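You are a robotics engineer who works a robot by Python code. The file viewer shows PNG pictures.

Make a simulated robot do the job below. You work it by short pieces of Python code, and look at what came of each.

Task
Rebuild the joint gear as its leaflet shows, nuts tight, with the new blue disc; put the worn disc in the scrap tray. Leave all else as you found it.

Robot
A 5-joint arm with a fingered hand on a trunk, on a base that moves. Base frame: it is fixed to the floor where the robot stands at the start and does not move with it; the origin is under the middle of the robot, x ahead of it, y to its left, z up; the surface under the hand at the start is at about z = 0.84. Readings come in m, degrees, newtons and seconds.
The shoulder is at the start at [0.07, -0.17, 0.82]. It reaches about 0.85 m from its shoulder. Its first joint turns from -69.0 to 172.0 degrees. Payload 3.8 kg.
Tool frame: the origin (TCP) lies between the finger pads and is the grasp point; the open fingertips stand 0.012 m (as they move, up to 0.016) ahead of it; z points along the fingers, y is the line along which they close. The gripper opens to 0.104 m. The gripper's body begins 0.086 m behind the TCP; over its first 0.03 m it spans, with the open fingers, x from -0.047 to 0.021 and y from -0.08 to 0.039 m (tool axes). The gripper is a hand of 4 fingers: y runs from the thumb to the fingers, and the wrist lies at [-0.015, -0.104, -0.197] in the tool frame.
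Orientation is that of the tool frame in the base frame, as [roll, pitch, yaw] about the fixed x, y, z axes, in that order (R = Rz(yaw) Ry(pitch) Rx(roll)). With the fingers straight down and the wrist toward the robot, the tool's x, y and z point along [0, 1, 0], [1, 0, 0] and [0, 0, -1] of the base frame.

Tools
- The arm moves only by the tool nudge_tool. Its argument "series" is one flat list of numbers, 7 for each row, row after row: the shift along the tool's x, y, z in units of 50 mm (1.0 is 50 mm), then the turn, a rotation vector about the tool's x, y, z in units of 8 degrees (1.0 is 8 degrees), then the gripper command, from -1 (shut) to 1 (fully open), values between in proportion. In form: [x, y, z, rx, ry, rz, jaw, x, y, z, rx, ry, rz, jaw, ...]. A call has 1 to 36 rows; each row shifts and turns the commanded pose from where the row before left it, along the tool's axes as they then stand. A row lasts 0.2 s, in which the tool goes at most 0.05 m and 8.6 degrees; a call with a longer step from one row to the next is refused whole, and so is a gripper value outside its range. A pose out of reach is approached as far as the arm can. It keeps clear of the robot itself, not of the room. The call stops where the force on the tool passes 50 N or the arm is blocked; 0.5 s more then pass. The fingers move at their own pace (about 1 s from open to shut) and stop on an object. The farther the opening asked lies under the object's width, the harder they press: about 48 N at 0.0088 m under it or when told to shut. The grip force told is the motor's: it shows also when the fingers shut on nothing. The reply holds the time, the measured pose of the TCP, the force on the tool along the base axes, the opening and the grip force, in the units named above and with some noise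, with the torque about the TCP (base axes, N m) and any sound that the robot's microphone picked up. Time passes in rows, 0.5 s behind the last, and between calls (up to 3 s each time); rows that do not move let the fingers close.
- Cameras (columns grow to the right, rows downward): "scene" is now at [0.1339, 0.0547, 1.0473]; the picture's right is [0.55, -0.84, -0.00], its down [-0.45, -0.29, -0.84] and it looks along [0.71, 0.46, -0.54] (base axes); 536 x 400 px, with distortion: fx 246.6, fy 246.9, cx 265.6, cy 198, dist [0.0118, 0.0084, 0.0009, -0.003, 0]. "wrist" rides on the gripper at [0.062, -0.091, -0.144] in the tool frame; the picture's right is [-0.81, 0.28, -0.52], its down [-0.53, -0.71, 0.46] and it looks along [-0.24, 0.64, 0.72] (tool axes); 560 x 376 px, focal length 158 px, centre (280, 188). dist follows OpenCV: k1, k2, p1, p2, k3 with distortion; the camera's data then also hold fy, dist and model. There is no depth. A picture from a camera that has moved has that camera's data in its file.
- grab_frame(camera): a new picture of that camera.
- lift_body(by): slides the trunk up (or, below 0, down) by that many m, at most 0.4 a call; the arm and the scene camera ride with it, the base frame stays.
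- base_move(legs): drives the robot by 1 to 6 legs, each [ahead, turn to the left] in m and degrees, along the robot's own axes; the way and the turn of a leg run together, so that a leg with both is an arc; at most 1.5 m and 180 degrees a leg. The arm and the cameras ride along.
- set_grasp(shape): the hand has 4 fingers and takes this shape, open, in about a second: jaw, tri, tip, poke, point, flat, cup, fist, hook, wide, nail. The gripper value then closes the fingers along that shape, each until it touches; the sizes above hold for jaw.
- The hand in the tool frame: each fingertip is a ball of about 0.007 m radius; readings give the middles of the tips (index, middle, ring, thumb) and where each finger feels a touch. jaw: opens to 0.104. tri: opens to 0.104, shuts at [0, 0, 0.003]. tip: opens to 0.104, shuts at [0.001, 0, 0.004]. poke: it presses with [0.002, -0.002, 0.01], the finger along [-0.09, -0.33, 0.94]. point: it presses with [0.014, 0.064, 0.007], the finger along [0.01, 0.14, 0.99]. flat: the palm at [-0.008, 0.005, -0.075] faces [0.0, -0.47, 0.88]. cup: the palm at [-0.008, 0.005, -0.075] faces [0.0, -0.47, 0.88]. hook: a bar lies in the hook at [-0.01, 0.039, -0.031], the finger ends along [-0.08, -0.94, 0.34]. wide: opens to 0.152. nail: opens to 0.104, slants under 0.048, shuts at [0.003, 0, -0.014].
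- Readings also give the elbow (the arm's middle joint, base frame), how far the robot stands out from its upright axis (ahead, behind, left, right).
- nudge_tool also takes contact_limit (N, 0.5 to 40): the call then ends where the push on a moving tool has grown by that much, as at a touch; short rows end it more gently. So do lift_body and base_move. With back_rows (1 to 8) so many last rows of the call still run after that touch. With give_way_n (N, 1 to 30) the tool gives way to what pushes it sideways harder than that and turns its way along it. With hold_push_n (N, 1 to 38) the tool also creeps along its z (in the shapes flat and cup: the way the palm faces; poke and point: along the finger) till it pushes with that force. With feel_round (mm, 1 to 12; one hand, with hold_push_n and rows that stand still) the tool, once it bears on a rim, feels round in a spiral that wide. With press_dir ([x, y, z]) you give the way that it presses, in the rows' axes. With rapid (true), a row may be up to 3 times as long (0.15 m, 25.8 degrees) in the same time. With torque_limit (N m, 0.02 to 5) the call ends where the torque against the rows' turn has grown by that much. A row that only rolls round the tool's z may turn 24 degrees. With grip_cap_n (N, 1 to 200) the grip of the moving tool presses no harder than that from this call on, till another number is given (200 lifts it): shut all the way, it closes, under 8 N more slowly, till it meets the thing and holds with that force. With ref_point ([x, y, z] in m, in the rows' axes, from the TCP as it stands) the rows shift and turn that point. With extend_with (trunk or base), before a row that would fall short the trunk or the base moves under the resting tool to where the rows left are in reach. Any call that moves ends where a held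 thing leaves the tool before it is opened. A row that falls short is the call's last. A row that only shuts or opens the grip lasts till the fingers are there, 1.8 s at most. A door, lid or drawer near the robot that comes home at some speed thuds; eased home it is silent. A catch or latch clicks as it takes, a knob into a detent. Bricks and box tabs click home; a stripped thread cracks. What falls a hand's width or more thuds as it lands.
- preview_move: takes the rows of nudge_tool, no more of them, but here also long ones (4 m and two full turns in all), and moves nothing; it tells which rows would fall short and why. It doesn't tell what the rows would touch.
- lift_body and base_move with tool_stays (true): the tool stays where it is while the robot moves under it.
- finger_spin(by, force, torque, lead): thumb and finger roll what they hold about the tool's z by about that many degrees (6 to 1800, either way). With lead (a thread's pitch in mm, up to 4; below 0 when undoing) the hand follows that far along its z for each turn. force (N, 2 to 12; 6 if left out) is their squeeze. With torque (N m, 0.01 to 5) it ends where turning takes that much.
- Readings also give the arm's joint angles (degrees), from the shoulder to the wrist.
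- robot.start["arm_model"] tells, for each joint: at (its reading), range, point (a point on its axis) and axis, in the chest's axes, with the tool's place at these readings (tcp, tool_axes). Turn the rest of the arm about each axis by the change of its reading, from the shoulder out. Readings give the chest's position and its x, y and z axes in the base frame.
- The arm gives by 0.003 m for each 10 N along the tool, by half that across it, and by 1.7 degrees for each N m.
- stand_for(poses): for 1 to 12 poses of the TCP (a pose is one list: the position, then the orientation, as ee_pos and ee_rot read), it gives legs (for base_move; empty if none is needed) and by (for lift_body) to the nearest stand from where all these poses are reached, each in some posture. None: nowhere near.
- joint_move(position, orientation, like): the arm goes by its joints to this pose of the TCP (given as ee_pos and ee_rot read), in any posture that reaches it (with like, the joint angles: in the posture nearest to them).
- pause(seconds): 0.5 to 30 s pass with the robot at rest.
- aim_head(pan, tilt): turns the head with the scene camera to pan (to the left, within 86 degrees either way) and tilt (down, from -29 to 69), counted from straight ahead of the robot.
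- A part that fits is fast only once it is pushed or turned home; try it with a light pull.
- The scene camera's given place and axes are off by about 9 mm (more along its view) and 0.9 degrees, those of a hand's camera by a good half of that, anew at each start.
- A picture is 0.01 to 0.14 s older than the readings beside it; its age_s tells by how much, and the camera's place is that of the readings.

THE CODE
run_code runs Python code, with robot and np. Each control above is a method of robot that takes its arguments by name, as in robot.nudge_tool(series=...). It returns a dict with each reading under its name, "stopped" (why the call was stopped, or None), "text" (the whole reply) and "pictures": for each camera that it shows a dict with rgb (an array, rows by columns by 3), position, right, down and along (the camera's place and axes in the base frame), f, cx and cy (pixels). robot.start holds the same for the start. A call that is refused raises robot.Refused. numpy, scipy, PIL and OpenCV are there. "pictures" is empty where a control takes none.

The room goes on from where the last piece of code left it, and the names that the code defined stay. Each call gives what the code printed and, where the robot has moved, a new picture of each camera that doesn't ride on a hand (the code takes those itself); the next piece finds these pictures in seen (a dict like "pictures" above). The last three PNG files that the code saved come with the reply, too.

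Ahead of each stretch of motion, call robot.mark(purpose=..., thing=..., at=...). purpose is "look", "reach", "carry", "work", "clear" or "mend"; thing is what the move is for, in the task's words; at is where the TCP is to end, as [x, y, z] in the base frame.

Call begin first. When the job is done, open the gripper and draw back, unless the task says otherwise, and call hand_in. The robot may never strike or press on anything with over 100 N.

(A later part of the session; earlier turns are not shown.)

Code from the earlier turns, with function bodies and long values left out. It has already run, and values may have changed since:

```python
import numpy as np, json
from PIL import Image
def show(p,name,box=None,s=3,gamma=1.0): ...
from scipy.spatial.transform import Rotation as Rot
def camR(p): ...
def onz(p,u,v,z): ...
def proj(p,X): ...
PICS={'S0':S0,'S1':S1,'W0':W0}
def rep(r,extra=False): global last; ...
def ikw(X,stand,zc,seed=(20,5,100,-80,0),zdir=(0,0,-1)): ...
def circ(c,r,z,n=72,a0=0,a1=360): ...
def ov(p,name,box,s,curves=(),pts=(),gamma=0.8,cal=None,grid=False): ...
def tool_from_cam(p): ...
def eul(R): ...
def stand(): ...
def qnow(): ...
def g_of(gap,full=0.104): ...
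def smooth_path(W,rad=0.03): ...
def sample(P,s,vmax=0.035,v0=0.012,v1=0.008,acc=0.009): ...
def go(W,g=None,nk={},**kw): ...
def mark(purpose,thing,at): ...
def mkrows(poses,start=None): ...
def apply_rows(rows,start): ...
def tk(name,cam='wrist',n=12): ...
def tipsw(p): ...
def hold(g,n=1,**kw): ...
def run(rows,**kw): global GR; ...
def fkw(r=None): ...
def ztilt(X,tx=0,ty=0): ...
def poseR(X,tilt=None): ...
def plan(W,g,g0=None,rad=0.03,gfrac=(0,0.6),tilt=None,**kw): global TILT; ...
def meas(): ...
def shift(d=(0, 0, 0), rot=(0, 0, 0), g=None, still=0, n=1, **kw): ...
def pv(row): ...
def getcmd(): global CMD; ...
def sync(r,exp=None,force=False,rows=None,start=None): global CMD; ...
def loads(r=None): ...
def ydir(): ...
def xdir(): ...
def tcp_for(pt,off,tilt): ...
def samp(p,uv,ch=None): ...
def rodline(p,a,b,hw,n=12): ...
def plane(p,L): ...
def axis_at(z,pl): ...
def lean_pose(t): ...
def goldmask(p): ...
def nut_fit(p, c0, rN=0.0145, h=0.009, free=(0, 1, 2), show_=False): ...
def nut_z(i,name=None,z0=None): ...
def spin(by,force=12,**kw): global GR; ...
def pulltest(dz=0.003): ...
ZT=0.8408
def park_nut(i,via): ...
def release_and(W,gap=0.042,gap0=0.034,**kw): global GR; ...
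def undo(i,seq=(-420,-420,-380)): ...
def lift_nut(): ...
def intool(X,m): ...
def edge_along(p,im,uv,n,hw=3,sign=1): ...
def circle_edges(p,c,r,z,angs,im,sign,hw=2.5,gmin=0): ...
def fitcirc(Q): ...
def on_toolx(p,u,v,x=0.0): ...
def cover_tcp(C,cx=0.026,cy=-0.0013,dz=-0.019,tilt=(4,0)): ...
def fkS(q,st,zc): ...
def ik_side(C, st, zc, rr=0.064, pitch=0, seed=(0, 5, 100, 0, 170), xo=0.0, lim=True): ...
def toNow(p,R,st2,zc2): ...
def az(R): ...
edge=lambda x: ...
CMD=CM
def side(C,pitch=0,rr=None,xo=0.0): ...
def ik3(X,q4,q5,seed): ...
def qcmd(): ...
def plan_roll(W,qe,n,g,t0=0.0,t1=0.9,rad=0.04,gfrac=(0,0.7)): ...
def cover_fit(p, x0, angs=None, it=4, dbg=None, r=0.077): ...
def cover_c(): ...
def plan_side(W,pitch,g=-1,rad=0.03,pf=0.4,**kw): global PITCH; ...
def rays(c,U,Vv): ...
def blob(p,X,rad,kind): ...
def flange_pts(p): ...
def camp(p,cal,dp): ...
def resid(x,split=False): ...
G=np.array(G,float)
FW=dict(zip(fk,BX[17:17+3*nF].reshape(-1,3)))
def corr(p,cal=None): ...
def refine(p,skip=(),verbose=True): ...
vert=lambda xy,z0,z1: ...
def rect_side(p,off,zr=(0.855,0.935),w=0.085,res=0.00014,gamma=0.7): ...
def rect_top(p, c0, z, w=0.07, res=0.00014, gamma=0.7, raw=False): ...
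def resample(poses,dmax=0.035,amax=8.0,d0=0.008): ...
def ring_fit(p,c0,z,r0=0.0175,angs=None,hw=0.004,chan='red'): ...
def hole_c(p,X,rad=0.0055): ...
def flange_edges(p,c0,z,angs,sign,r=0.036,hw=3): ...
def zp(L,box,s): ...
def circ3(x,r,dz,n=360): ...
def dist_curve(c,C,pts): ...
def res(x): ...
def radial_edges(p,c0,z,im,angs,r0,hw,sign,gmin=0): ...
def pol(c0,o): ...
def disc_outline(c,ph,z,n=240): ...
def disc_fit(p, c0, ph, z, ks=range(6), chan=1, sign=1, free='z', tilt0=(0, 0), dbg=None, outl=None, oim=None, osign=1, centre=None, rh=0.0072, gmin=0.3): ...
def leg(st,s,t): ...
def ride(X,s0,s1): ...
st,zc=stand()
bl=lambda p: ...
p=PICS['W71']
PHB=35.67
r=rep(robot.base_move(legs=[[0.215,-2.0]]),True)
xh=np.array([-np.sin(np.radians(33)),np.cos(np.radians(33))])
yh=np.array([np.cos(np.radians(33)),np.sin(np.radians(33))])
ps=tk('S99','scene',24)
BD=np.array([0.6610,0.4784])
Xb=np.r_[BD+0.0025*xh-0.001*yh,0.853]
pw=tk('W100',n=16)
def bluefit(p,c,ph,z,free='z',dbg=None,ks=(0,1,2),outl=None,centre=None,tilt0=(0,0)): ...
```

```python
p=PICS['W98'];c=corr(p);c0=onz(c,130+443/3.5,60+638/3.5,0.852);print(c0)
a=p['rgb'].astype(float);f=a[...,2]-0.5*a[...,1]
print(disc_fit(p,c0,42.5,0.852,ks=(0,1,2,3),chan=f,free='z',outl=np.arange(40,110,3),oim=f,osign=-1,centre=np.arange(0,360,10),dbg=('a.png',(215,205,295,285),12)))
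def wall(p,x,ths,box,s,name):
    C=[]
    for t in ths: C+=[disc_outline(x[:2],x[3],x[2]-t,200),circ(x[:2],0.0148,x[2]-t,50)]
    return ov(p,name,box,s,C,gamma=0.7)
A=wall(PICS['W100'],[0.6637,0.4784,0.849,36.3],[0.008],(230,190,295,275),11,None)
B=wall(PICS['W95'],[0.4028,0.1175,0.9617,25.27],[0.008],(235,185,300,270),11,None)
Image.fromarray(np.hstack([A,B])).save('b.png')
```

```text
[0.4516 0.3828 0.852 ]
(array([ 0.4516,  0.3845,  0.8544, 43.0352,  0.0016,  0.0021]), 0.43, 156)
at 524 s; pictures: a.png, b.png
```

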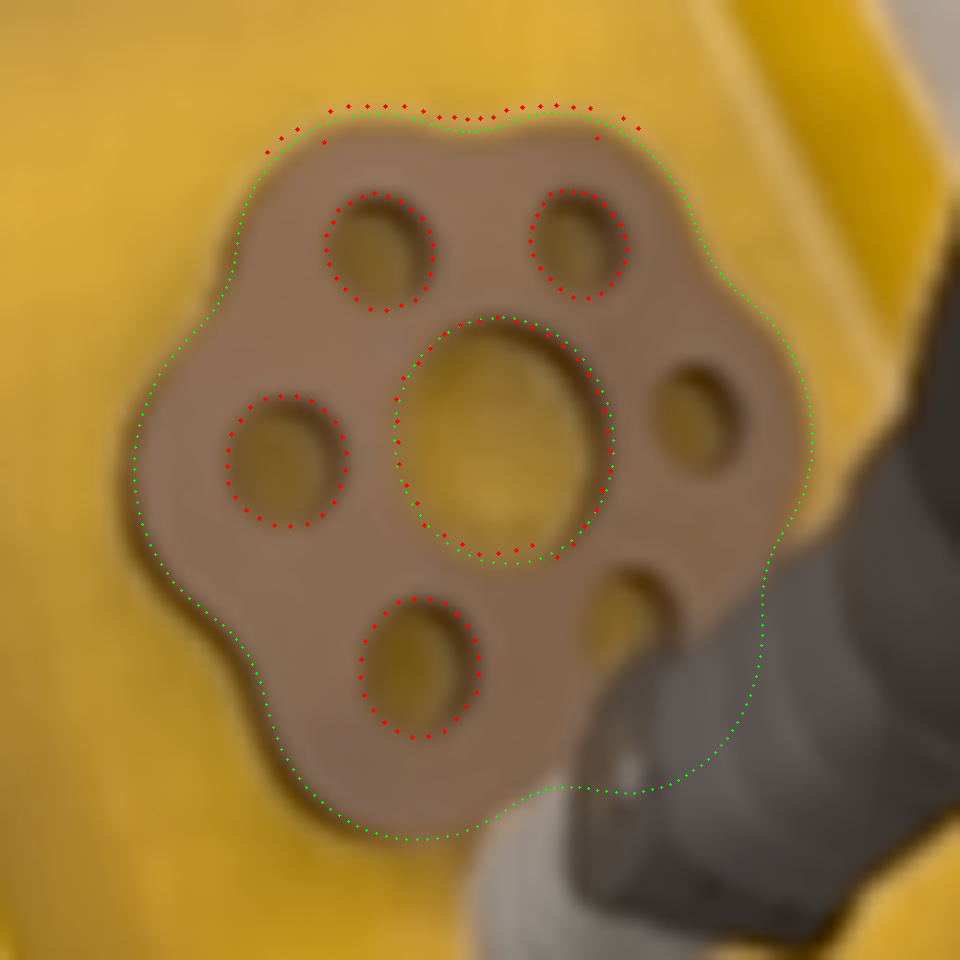

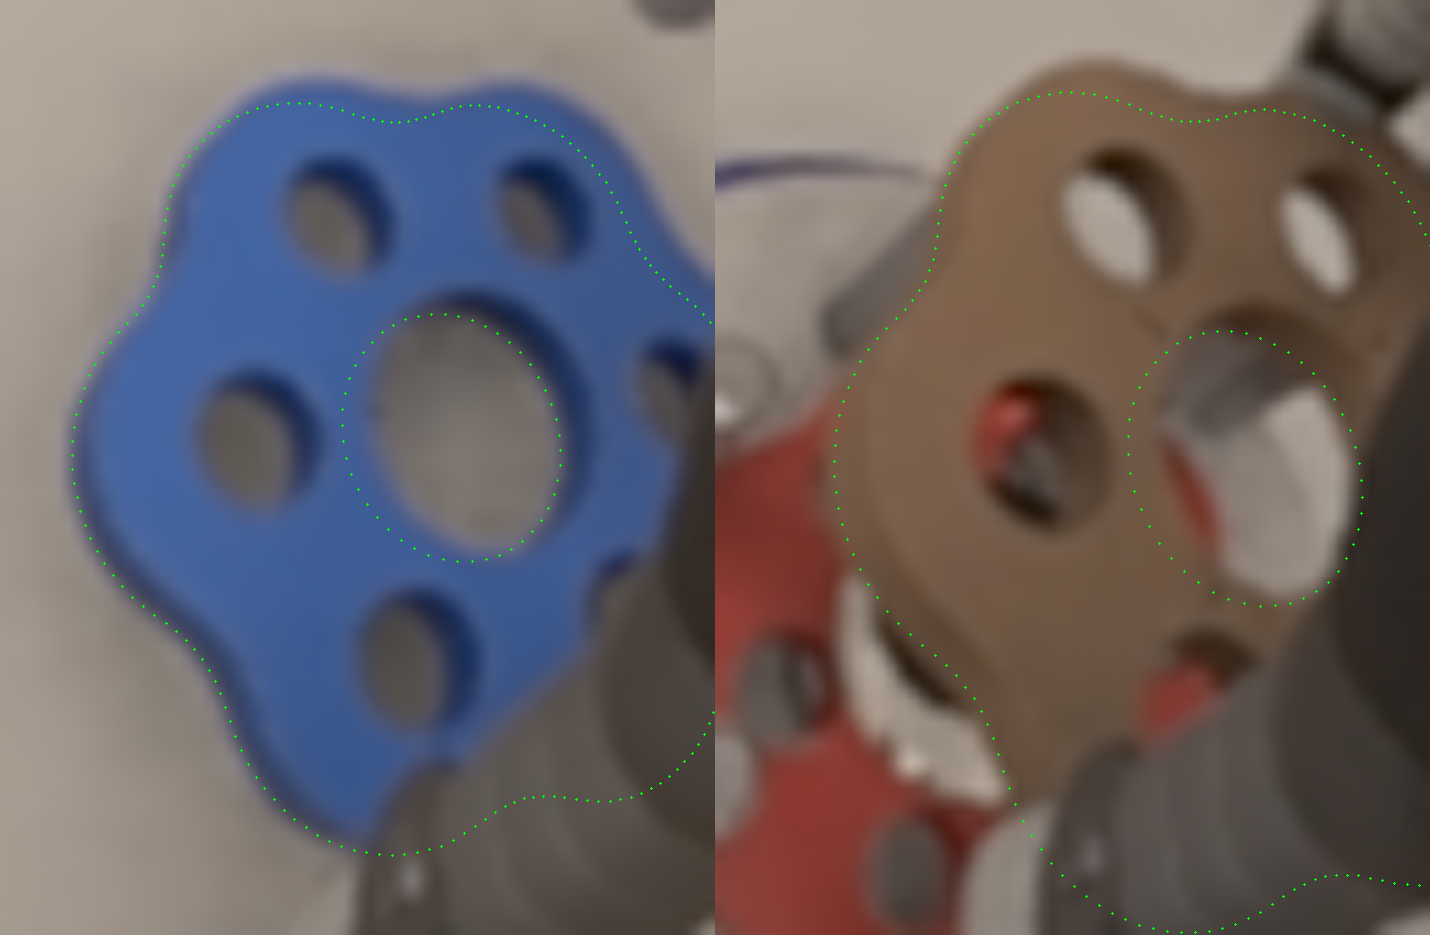

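```python
def in_tool(p,X):
    # point (found with corr(p)) in the tool frame, free of the reading's noise
    c=corr(p);q=dict(p);q.pop('dp',None);c0=corr(q);v=camR(c)@(np.array(X)-c['position']);Xw=c0['position']+camR(c0).T@v
    a,R=tool_from_cam(p);return R.T@(Xw-a)
t=in_tool(pw,[0.6637,0.4784,0.849]);print(t)
want=np.array([-0.0028,-0.0003]);d=CMD[1]@np.r_[t[:2]-want,0];Xb=CMD[0]+d;print(Xb)
go([[Xb[0],Xb[1],0.864],[Xb[0],Xb[1],0.8585]],g=g_of(0.100),gfrac=(0,0.5),vmax=0.006,v0=0.004,v1=0.004,rad=0.004)
go([[Xb[0],Xb[1],0.849]],nk=dict(contact_limit=2.5),vmax=0.003,v0=0.003,v1=0.002);loads()
r=hold(-1,4,grip_cap_n=12);loads()
pw=tk('W101',n=16)
f=bluefit(pw,[0.6637,0.4784],36.3,0.849,'zt',dbg=('a.png',(215,160,325,290),8));print(f,in_tool(pw,f[0][:3]),f[0][3]-(eul(tool_from_cam(pw)[1])[2]-90))
```

```text
[-0.0041  0.0044  0.0254]
[0.6635 0.4815 0.873 ]
t 526.5 pos [0.6649, 0.4822, 0.8594] rot [-179.7, 0.0, 122.5] F [0.3, 0.3, 0.1] M [0.02, -0.01, 0.03] gap 0.0956 grip 0.2 stopped: None
    joint angles: [37.8, 4.1, 0.0, 60.5, 0.0, -61.7, 5.4]
    joints allow a turn about the tool's z of: [0.0, 0.0]
    chest position: [0.0003, 0.1988, 1.2942]
    meas [0.6637 0.4813 0.8591] [-179.77    0.04  122.55] | cmd [0.6635 0.4815 0.8585] [180.    -0.   122.67] kept 
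    tips [[-0.0001, 0.0553, 0.0033], [-0.0086, -0.0043, -0.0467], [-0.0246, -0.0069, -0.0552], [-0.0002, -0.058, 0.0026]]
t 527.6 pos [0.6643, 0.4822, 0.8495] rot [-179.7, 0.0, 122.5] F [-0.1, 0.4, 0.7] M [0.02, -0.01, -0.05] gap 0.0956 grip 0.1 stopped: None
    touch: [[0.0, 0.0553, 0.0089], -, -, [0.0, -0.058, 0.0096]]
    joint angles: [37.9, 4.1, 0.0, 58.5, 0.0, -59.8, 5.4]
    joints allow a turn about the tool's z of: [0.0, 0.0]
    chest position: [0.0001, 0.1987, 1.2942]
    meas [0.6637 0.482  0.8499] [-179.81   -0.03  122.54] | cmd [0.6635 0.4815 0.849 ] [180.    -0.   122.74] kept 
    tips [[-0.0001, 0.0553, 0.0033], [-0.0086, -0.0043, -0.0467], [-0.0246, -0.0069, -0.0552], [-0.0002, -0.058, 0.0026]]
    tool F [ 0.39  0.13 -0.7 ] tool M [-0.019  0.011  0.05 ]
t 528.9 pos [0.6634, 0.4824, 0.85] rot [-179.7, 0.0, 122.5] F [-0.6, 0.5, 4.0] M [-0.05, 0.1, -0.01] gap 0.0919 grip 11.6 stopped: None
    mean force: [-0.34, 0.09, 2.22]
    touch: [[-0.0011, 0.0462, 0.0008], -, -, [0.0, -0.047, 0.0008]]
    joint angles: [37.9, 4.0, 0.0, 58.6, 0.0, -60.0, 5.4]
    joints allow a turn about the tool's z of: [0.0, 0.0]
    chest position: [0.0005, 0.1994, 1.294]
    meas [0.6629 0.4823 0.8503] [-179.75    0.    122.58] | cmd [0.6635 0.4815 0.849 ] [180.    -0.   122.74] kept 
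    tips [[-0.0003, 0.0492, 0.0053], [-0.0087, -0.0034, -0.0546], [-0.025, -0.0063, -0.0617], [0.0005, -0.0524, 0.0037]]
    tool F [ 0.26 -0.24 -2.22] tool M [0.111 0.012 0.01 ]
(array([ 0.6656,  0.4786,  0.8471, 35.5592,  0.1494, -0.9581]), 0.23, 104) [-0.0049  0.0009  0.0034] 2.967684619846871
at 529 s; pictures: scene, a.png
```

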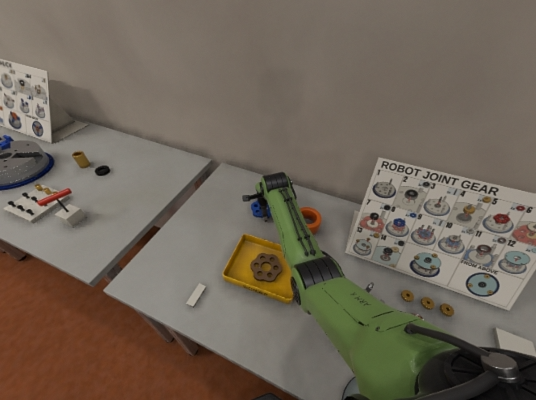

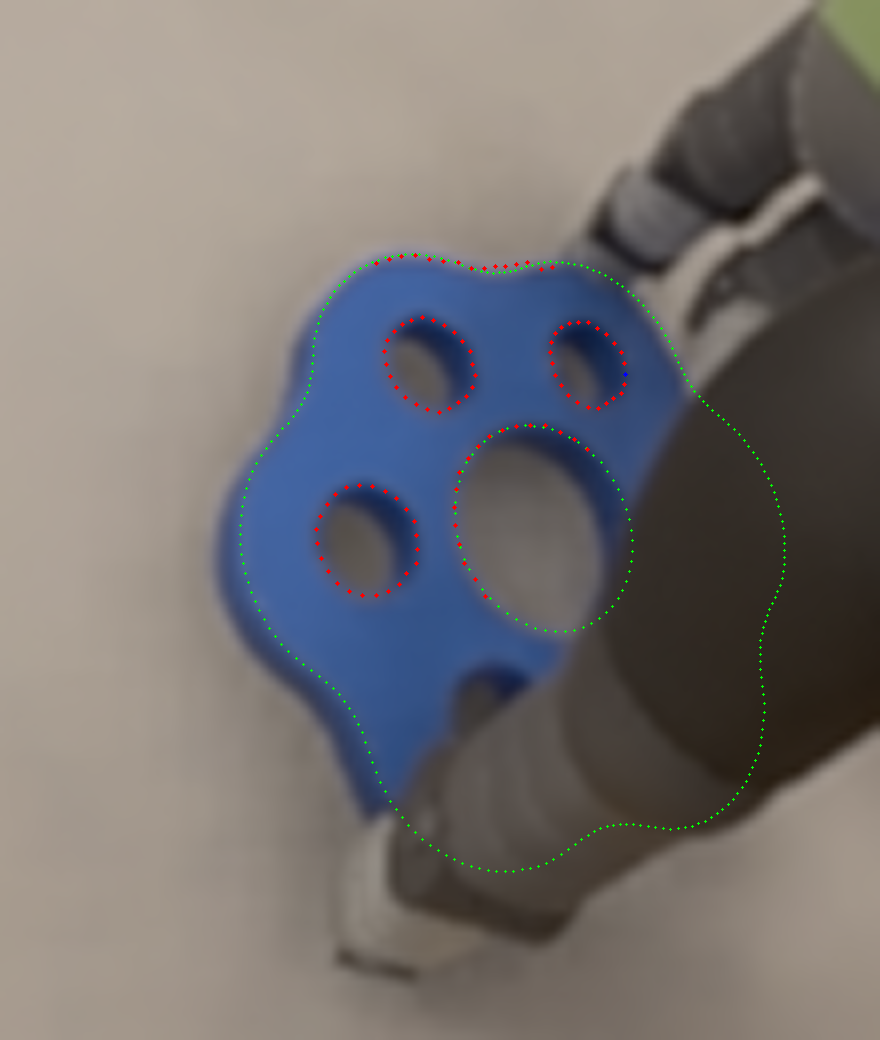

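```python
mark('carry','blue disc (to the gear)',[0.401,0.121,0.96])
go([CMD[0]+[0,0,0.014]],vmax=0.005,v0=0.003,v1=0.005);loads()
def held_blue(name,n=12,dbg=('a.png',(215,160,325,290),8),t0=None,ph0=3.0,**kw):
    p=tk(name,n=n);a,R=tool_from_cam(p);yaw=eul(R)[2]-90
    t0=np.array([-0.004,-0.0005,0.002]) if t0 is None else t0
    X=a+R@t0;f=bluefit(p,X,yaw+ph0,X[2],'zt',dbg=dbg,**kw);x=f[0]
    t=in_tool(p,x[:3]);nrm=R.T@Rot.from_rotvec([x[4],x[5],0],degrees=True).apply([0,0,1.])
    # slide along the line of sight to tool z = ZT
    o=in_tool(p,corr(p)['position']);t2=o+(t-o)*(ZT-o[2])/(t[2]-o[2])
    print('   held: tool',np.round(t,4),'-> at ZT',np.round(t2,4),'rel phase %.2f'%(x[3]-yaw),'normal tilt x,y %.1f %.1f'%tuple(np.degrees(nrm[:2])),f[1:])
    return p,t2,x[3]-yaw
ZT=0.0008
pw,t,ph=held_blue('W102')
```

```text
t 530.1 pos [0.6633, 0.4821, 0.8632] rot [-180.0, -0.1, 122.5] F [-0.4, 0.6, 1.0] M [0.01, -0.03, -0.03] gap 0.0128 grip 12.1 stopped: None
    touch: [[-0.0021, 0.029, 0.0141], -, -, -]
    joint angles: [37.9, 4.2, 0.0, 61.2, 0.0, -62.4, 5.4]
    joints allow a turn about the tool's z of: [0.0, 0.0]
    chest position: [0.0008, 0.1995, 1.294]
    meas [0.6635 0.4821 0.8629] [-179.91   -0.02  122.49] | cmd [0.6635 0.4815 0.863 ] [-180.     -0.    122.57] kept 
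    tips [[0.0005, 0.0265, 0.0064], [-0.009, -0.0023, -0.0591], [-0.0259, -0.0035, -0.0662], [-0.0001, -0.0275, 0.0049]]
    tool F [ 0.72 -0.01 -1.  ] tool M [-0.031 -0.008  0.03 ]
   held: tool [-0.0048 -0.0001  0.011 ] -> at ZT [-0.0002 -0.0058  0.0008] rel phase -0.24 normal tilt x,y 30.4 -15.6 (0.78, 79)
at 531 s; pictures: scene, a.png
```

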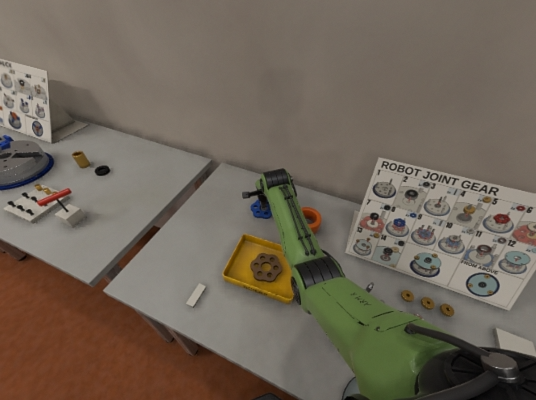

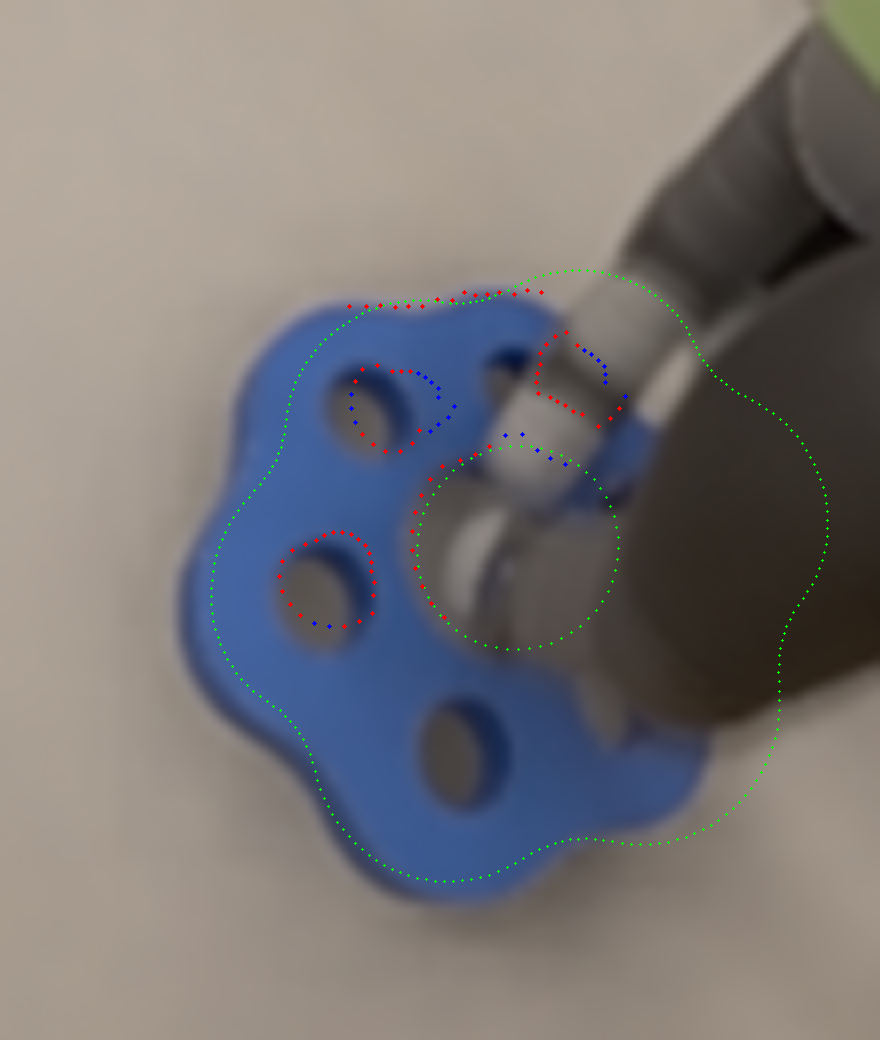

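```python
p=PICS['W102'];a,R=tool_from_cam(p);c=corr(p)
x0=onz(c,215+492/8,160+555/8,0.848)
f=bluefit(p,x0,30,0.8475,'',ks=(1,2,3),outl=np.arange(55,95,3),centre=np.arange(110,190,10),dbg=('a.png',(215,160,325,290),8));print(f,in_tool(p,f[0][:3]))
f=bluefit(PICS['W101'],x0,35,0.8475,'');print(f,in_tool(PICS['W101'],f[0][:3]))
for n,uv in (('W101',zp([(430,818)],(215,160),8)),('W92',zp([(545,922)],(215,170),10)),('W100',zp([(420,880)],(215,160),8))): print(n,'thumb IP',on_toolx(PICS[n],*uv[0],0.008))
A=ov(PICS['W101'],None,(245,245,300,295),14,gamma=0.6);B=ov(PICS['W93'],None,(245,245,300,295),14,gamma=0.6)
C_=ov(PICS['W101'],None,(275,165,330,215),14,gamma=0.6);D_=ov(PICS['W93'],None,(275,165,330,215),14,gamma=0.6)
Image.fromarray(np.vstack([np.hstack([A,B]),np.hstack([C_,D_])])).save('b.png')
```

```text
(array([ 0.6635,  0.4794,  0.8476, 42.4516, -0.001 , -0.0005]), 0.21, 94) [-0.0036 -0.0013  0.0148]
(array([ 0.6649,  0.4785,  0.8481, 35.5253,  0.0011, -0.0034]), 0.24, 104) [-0.0047  0.0003  0.0024]
W101 thumb IP [ 0.008  -0.0492 -0.018 ]
W92 thumb IP [ 0.008  -0.05   -0.0191]
W100 thumb IP [ 0.008  -0.0556 -0.0203]
at 531 s; pictures: a.png, b.png
```

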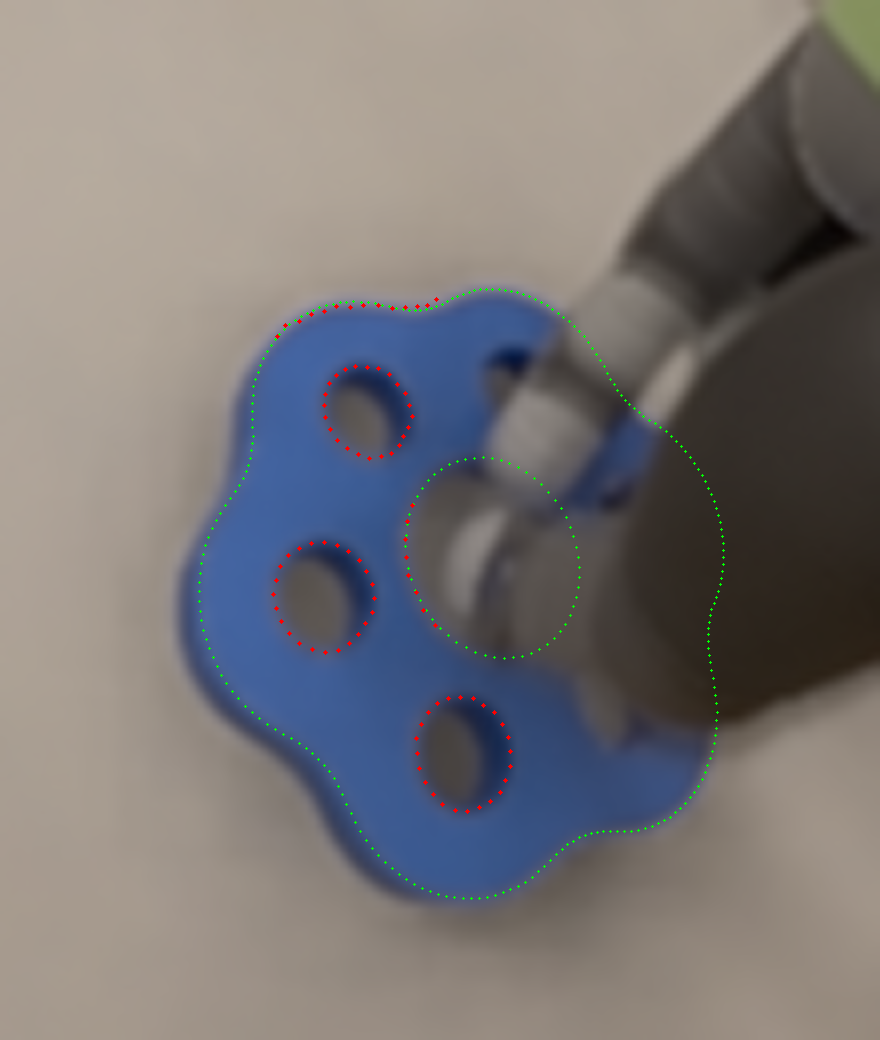

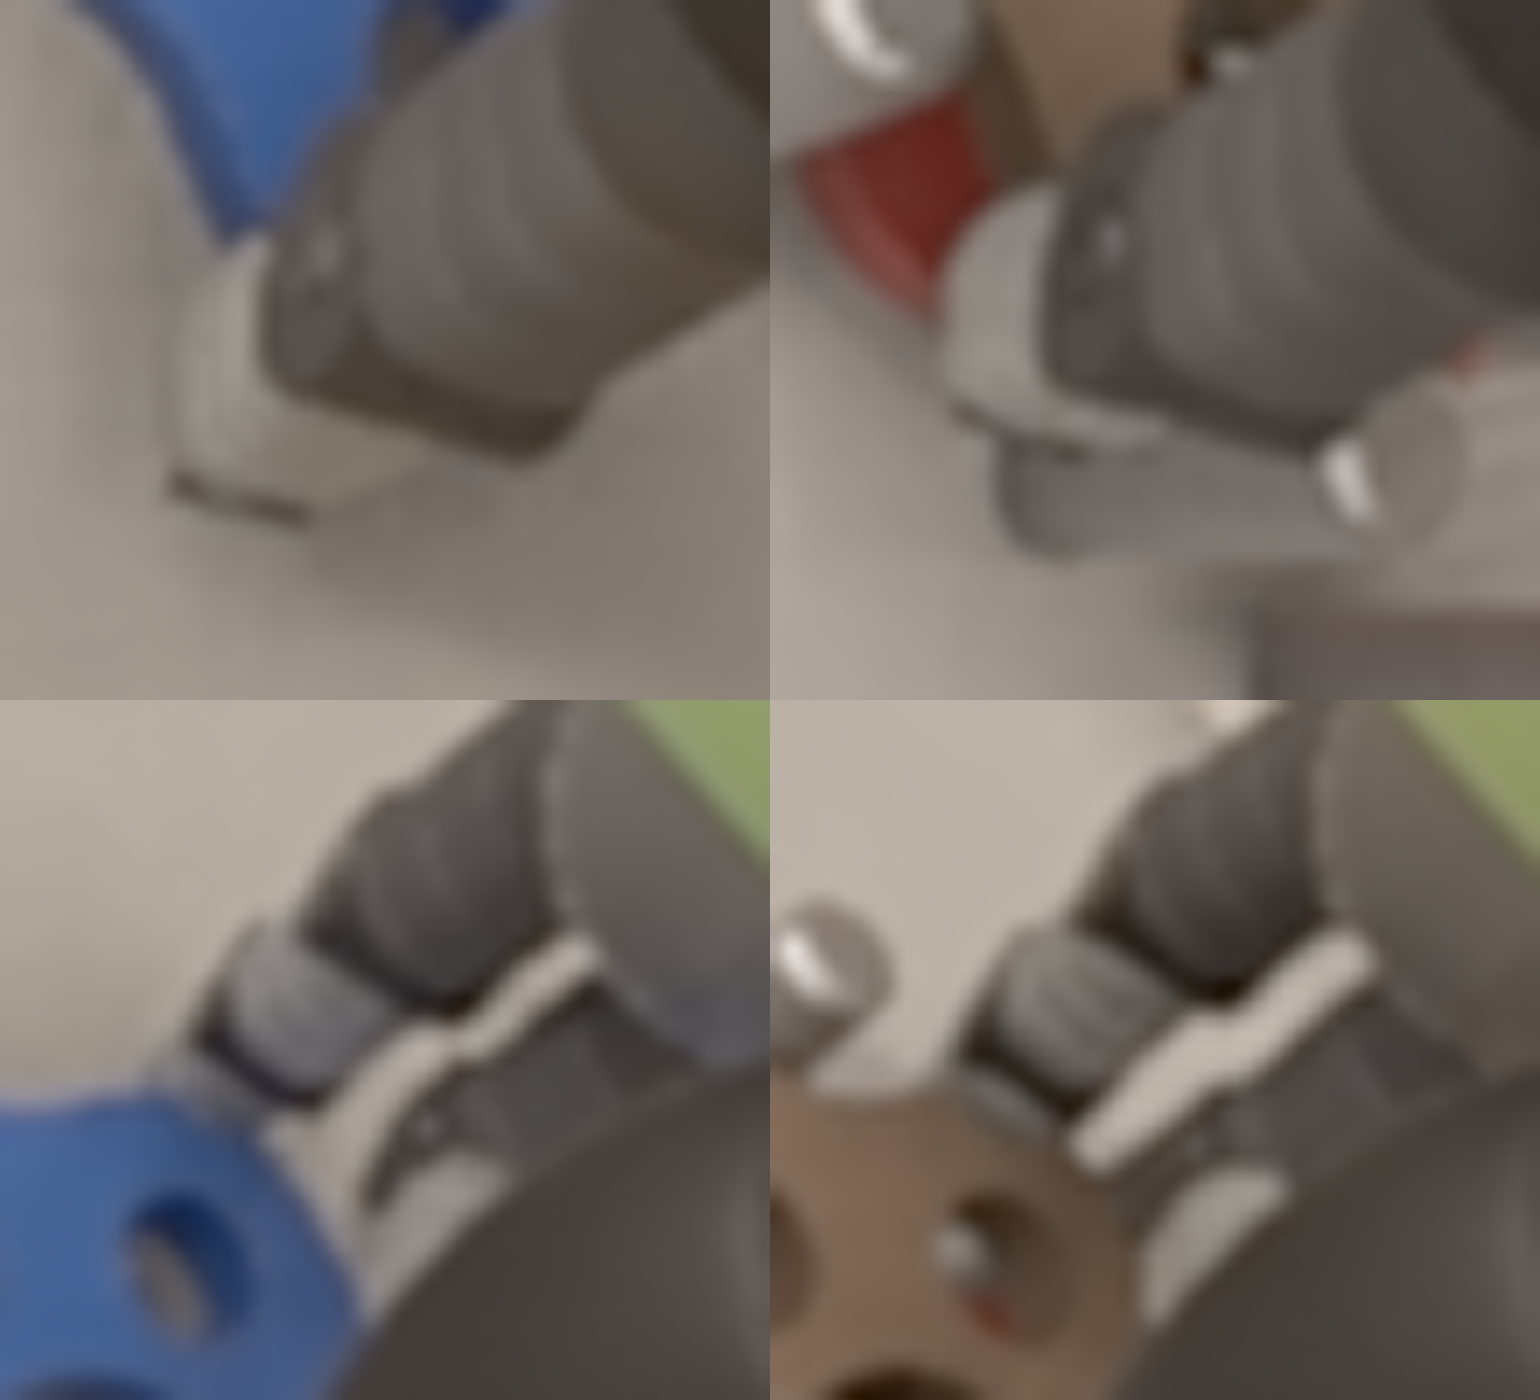

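```python
BD=np.array([0.6632,0.4792]);PHB=42.45
st,zc=stand();cd=PHB-3.2
xh=np.array([-np.sin(np.radians(cd)),np.cos(np.radians(cd))]);Xb=np.r_[BD+0.003*xh,0.853]
f=lambda h:eul(ikw(Xb,(st[0],st[1],h),zc,seed=qnow())[2])[2]-90-cd
from scipy.optimize import brentq
h=brentq(f,25,40);dh=h-st[2];print(dh,ikw(Xb,(st[0],st[1],h),zc,seed=qnow())[:2])
Xh=ride([Xb[0],Xb[1],0.885],(st[0],st[1],h),st);print(Xh)
mark('mend','blue disc (slid out of the pinch): grip anew',Xb)
GR=g_of(0.05)
rows=plan([CMD[0]+[0,0,0.022],Xh],1.0,vmax=0.022,v0=0.006,rad=0.015,gfrac=(0.25,0.9),g0=-1)
pr=robot.preview_move(series=rows)['text'];print(pr)
if pr.startswith('every'):
    run(rows)
    r=rep(robot.base_move(legs=[[0,float(dh)]]));sync(r);print(stand())
    pw=tk('W103',n=16)
    f=bluefit(pw,BD,PHB,0.848,'',dbg=('a.png',(215,160,325,290),8));print(f,in_tool(pw,f[0][:3]),f[0][3]-(eul(tool_from_cam(pw)[1])[2]-90))
```

```text
-10.049616500240845 (np.True_, array([ 45.2782,  -5.9813,  44.9934, -53.6335,  -6.9981]))
[0.602  0.5925 0.885 ]
every row is in reach
fingertips at the last pose, as now bent (base frame): [[0.607, 0.6, 0.881], [0.607, 0.584, 0.932], [0.616, 0.571, 0.941], [0.596, 0.586, 0.882]]
t 531.8 pos [0.6629, 0.4828, 0.8621] rot [-179.8, 0.1, 122.6] F [0.0, -0.1, 0.3] M [0.01, 0.02, 0.01] gap 0.0 grip 11.8 stopped: stopped in row 1: the held thing left the tool; the commanded pose is now the measured one
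    joint angles: [38.0, 4.1, 0.0, 61.1, 0.0, -62.4, 5.4]
    joints allow a turn about the tool's z of: [0.0, 0.0]
    chest position: [0.0012, 0.2006, 1.2941]
    stopped in row 1: the held thing left the tool; the commanded pose is now the measured one
    meas [0.6634 0.4832 0.8627] [-179.84    0.01  122.55] | cmd [0.6634 0.482  0.863 ] [-179.83    0.03  122.58] read 
    tips [[0.0014, 0.0034, 0.0036], [-0.0077, -0.004, -0.0501], [-0.0258, -0.0069, -0.0579], [0.0, -0.0047, 0.0034]]
t 534.1 pos [0.7024, 0.3623, 0.8623] rot [-179.8, 0.0, 112.6] F [-0.4, 0.5, -0.2] M [-0.01, 0.05, 0.0] gap 0.0 grip 11.9 stopped: None
    joint angles: [38.0, 4.1, 0.0, 61.1, 0.0, -62.4, 5.4]
    chest position: [0.0011, 0.2004, 1.2941]
    meas [0.7025 0.3632 0.8628] [-179.86   -0.04  112.6 ] | cmd [0.7023 0.3625 0.863 ] [-179.83    0.01  112.56] read 
    tips [[0.0014, 0.0034, 0.0036], [-0.008, -0.0015, -0.0586], [-0.0255, -0.0047, -0.0658], [0.0, -0.0047, 0.0034]]
((0.0011, 0.2004, np.float64(29.41798799335445)), 1.2941)
(array([ 0.6625,  0.4798,  0.8476, 42.4495, -0.0008,  0.0034]), 0.21, 105) [0.1222 0.0086 0.0148] 19.833165414844785
at 534 s; pictures: scene, a.png
```

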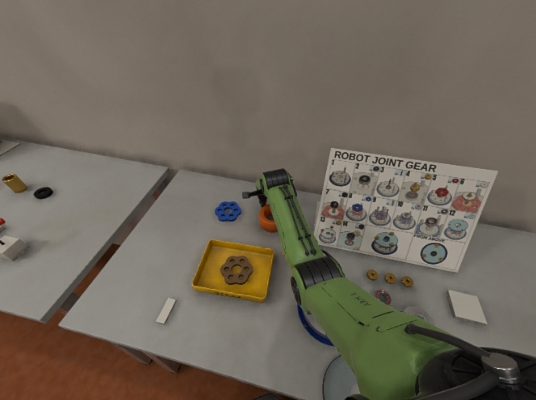

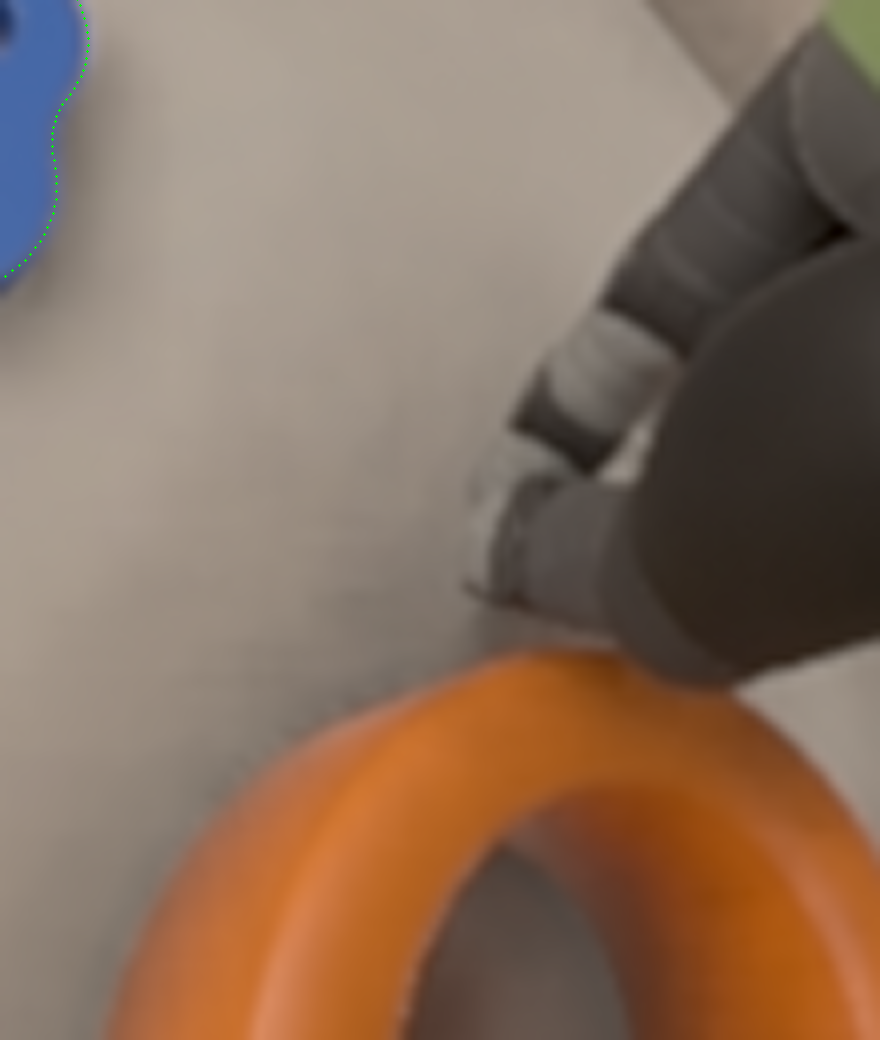

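```python
ps=tk('S103','scene',16);refine(ps,skip=('ring','blue'))
def ringov(p,box,s): return ov(p,None,box,s,[circ(FW['ring'],0.039,0.8406,40),circ(FW['ring'],0.039,0.882,40)],gamma=0.8)
u=proj(corr(PICS['S99']),FW['ring'])[0].astype(int);v=proj(corr(ps),FW['ring'])[0].astype(int)
Image.fromarray(np.hstack([ringov(PICS['S99'],(u[0]-25,u[1]-25,u[0]+25,u[1]+25),12),ringov(ps,(v[0]-25,v[1]-25,v[0]+25,v[1]+25),12)])).save('a.png')
ov(pw,'b.png',(140,130,420,376),4,[circ(FW['ring'],0.039,0.8406),circ(FW['ring'],0.039,0.882)],gamma=0.8)
```

```text
refine 0 3 [-0.07  0.07 -0.1  -0.41 -0.51 -0.14] rms 0.34
at 534 s; pictures: a.png, b.png
```

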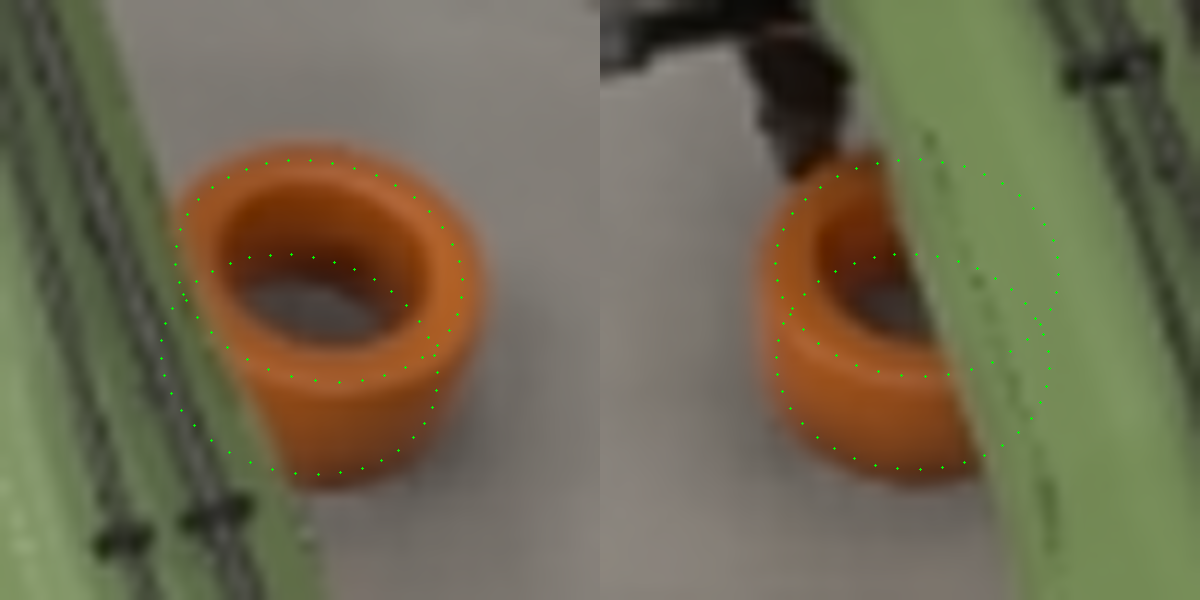

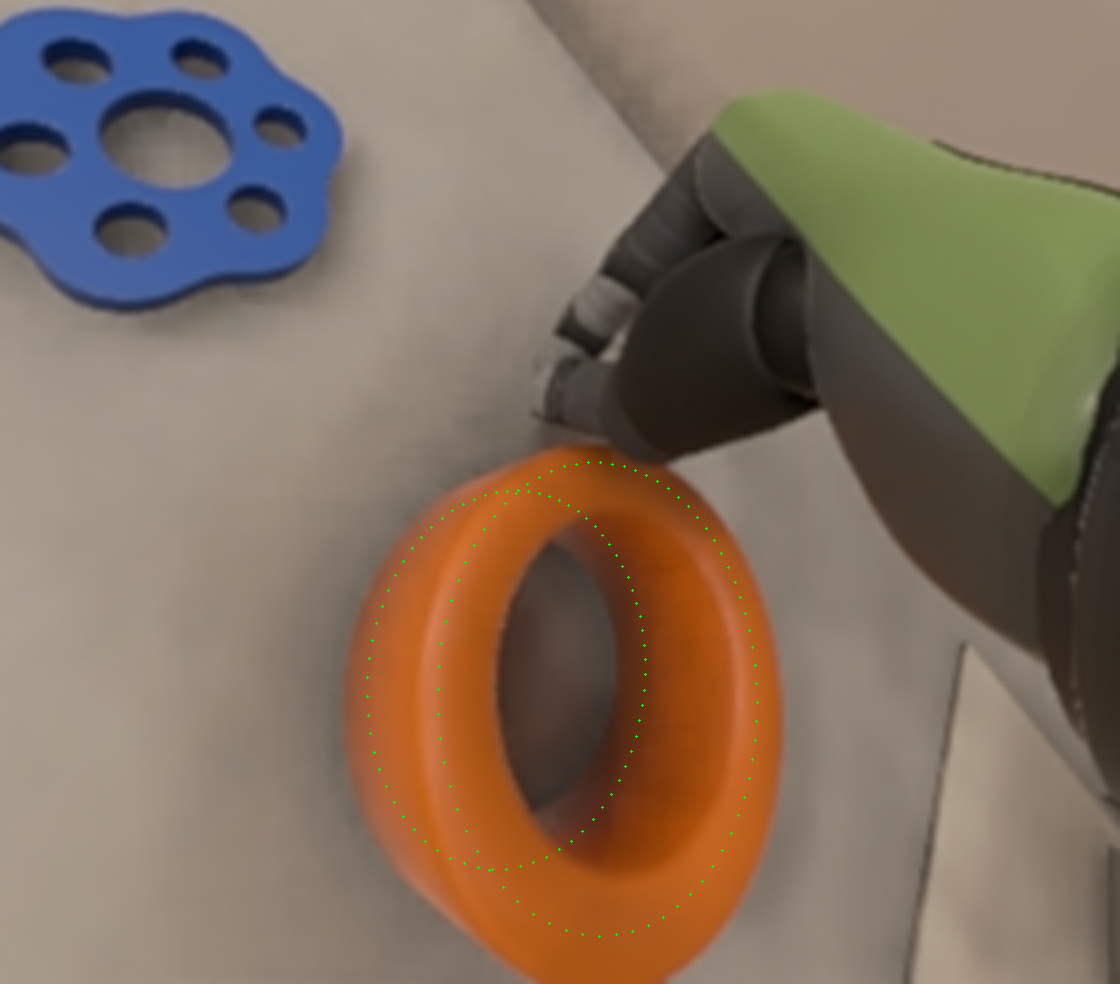

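```python
class Stop(Exception): pass
def must(r):
    if r['stopped']: raise Stop(r['stopped'])
    return r
BD=np.array([0.6628,0.4795]);Xb=np.r_[BD+0.003*xh,0.853];GR=-1
rows=plan([[0.700,0.392,0.886],[Xb[0],Xb[1],0.892],[Xb[0],Xb[1],0.866]],1.0,vmax=0.018,v0=0.006,v1=0.006,rad=0.02,gfrac=(0.35,0.7))
pr=robot.preview_move(series=rows)['text'];print(pr)
assert pr.startswith('every')
must(run(rows))
pw=tk('W104',n=16)
f=bluefit(pw,BD,PHB,0.848,'z',dbg=('a.png',(215,160,325,290),8));print(f,in_tool(pw,f[0][:3]),f[0][3]-(eul(tool_from_cam(pw)[1])[2]-90))
```

```text
every row is in reach
fingertips at the last pose, as now bent (base frame): [[0.663, 0.486, 0.862], [0.664, 0.474, 0.925], [0.674, 0.46, 0.932], [0.657, 0.479, 0.863]]
t 536.6 pos [0.6616, 0.4829, 0.8655] rot [180.0, 0.0, 129.5] F [-0.2, -0.1, 1.1] M [-0.02, -0.01, -0.01] gap 0.1019 grip 0.1 stopped: None
    joint angles: [44.9, -6.0, 0.0, 48.3, 0.0, -56.6, -7.0]
    joints allow a turn about the tool's z of: [0.0, 0.0]
    chest position: [0.0011, 0.2006, 1.2941]
    meas [0.6612 0.4831 0.8653] [179.99  -0.04 129.4 ] | cmd [0.6609 0.4818 0.866 ] [180.     0.   129.38] kept 
    tips [[0.0003, 0.0566, 0.0031], [-0.0081, -0.004, -0.047], [-0.0244, -0.0065, -0.056], [-0.0006, -0.0603, 0.0015]]
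(array([ 0.6642,  0.4792,  0.8467, 42.5401,  0.0004, -0.0004]), 0.17, 105) [-0.0057  0.0002  0.0182] 3.151520951865173
at 537 s; pictures: scene, a.png
```

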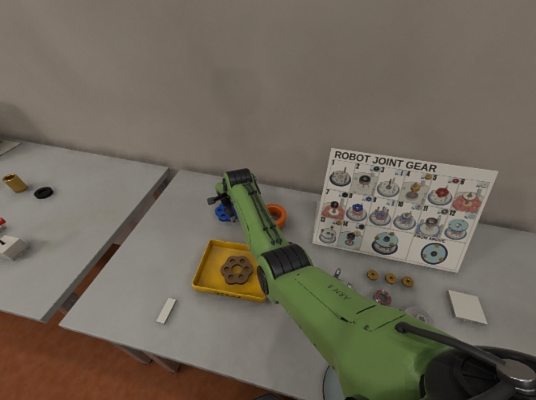

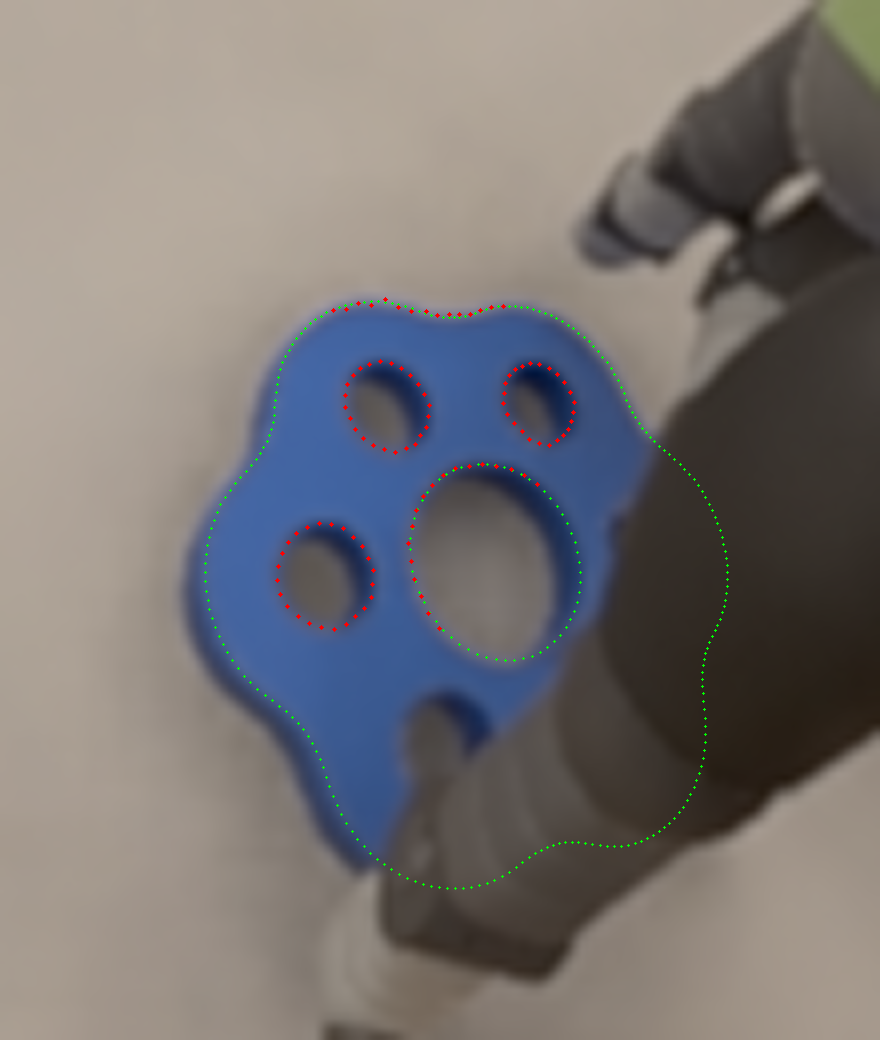

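```python
d=CMD[1]@np.array([-0.0019,-0.0006,0]);Xb=CMD[0]+d;Xb[2]=0.8524
must(go([Xb+[0,0,0.008],Xb],vmax=0.005,v0=0.004,v1=0.002,rad=0.003))
print(last['touch'] if 'touch' in last else 'no touch')
r=hold(-1,4,grip_cap_n=5);loads()
pw,t,ph=held_blue('W105',n=16)
A=ov(pw,None,(245,245,300,295),14,gamma=0.6);B=ov(PICS['W93'],None,(245,245,300,295),14,gamma=0.6)
C_=ov(pw,None,(275,165,330,215),14,gamma=0.6);D_=ov(PICS['W93'],None,(275,165,330,215),14,gamma=0.6)
Image.fromarray(np.vstack([np.hstack([A,B]),np.hstack([C_,D_])])).save('b.png')
```

```text
t 537.4 pos [0.6611, 0.4811, 0.852] rot [-180.0, 0.2, 129.2] F [0.1, -0.6, -1.3] M [-0.02, -0.02, 0.0] gap 0.1014 grip 0.1 stopped: None
    joint angles: [44.9, -5.8, 0.0, 45.7, 0.0, -54.0, -7.1]
    joints allow a turn about the tool's z of: [0.0, 0.0]
    chest position: [0.0011, 0.2007, 1.2941]
    meas [0.6612 0.4809 0.852 ] [-179.97    0.17  129.23] | cmd [0.6616 0.48   0.8524] [-180.      0.    128.94] kept 
    tips [[0.0003, 0.0566, 0.0031], [-0.0081, -0.004, -0.047], [-0.0244, -0.0065, -0.056], [-0.0006, -0.0603, 0.0015]]
no touch
t 538.9 pos [0.6611, 0.481, 0.852] rot [179.9, 0.3, 129.2] F [0.0, -0.2, 1.1] M [0.04, -0.05, 0.0] gap 0.093 grip 4.9 stopped: None
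    mean force: [-0.28, -0.28, 0.38]
    touch: [[0.0005, 0.0458, 0.002], -, -, [-0.0009, -0.0465, 0.0024]]
    joint angles: [44.9, -5.8, 0.0, 45.8, 0.0, -53.9, -7.1]
    joints allow a turn about the tool's z of: [0.0, 0.0]
    chest position: [0.001, 0.2006, 1.2941]
    meas [0.6614 0.481  0.8524] [179.88   0.22 129.22] | cmd [0.6616 0.48   0.8524] [-180.      0.    128.94] kept 
    tips [[-0.0007, 0.0526, 0.0045], [-0.0083, -0.003, -0.0549], [-0.0249, -0.0072, -0.0621], [-0.0008, -0.0517, 0.0026]]
    tool F [-0.04 -0.39 -0.38] tool M [-0.064 -0.     0.   ]
   held: tool [-0.0041  0.0012  0.0054] -> at ZT [-0.002  -0.0015  0.0008] rel phase 3.49 normal tilt x,y -0.0 -0.3 (0.24, 99)
at 539 s; pictures: scene, a.png, b.png
```

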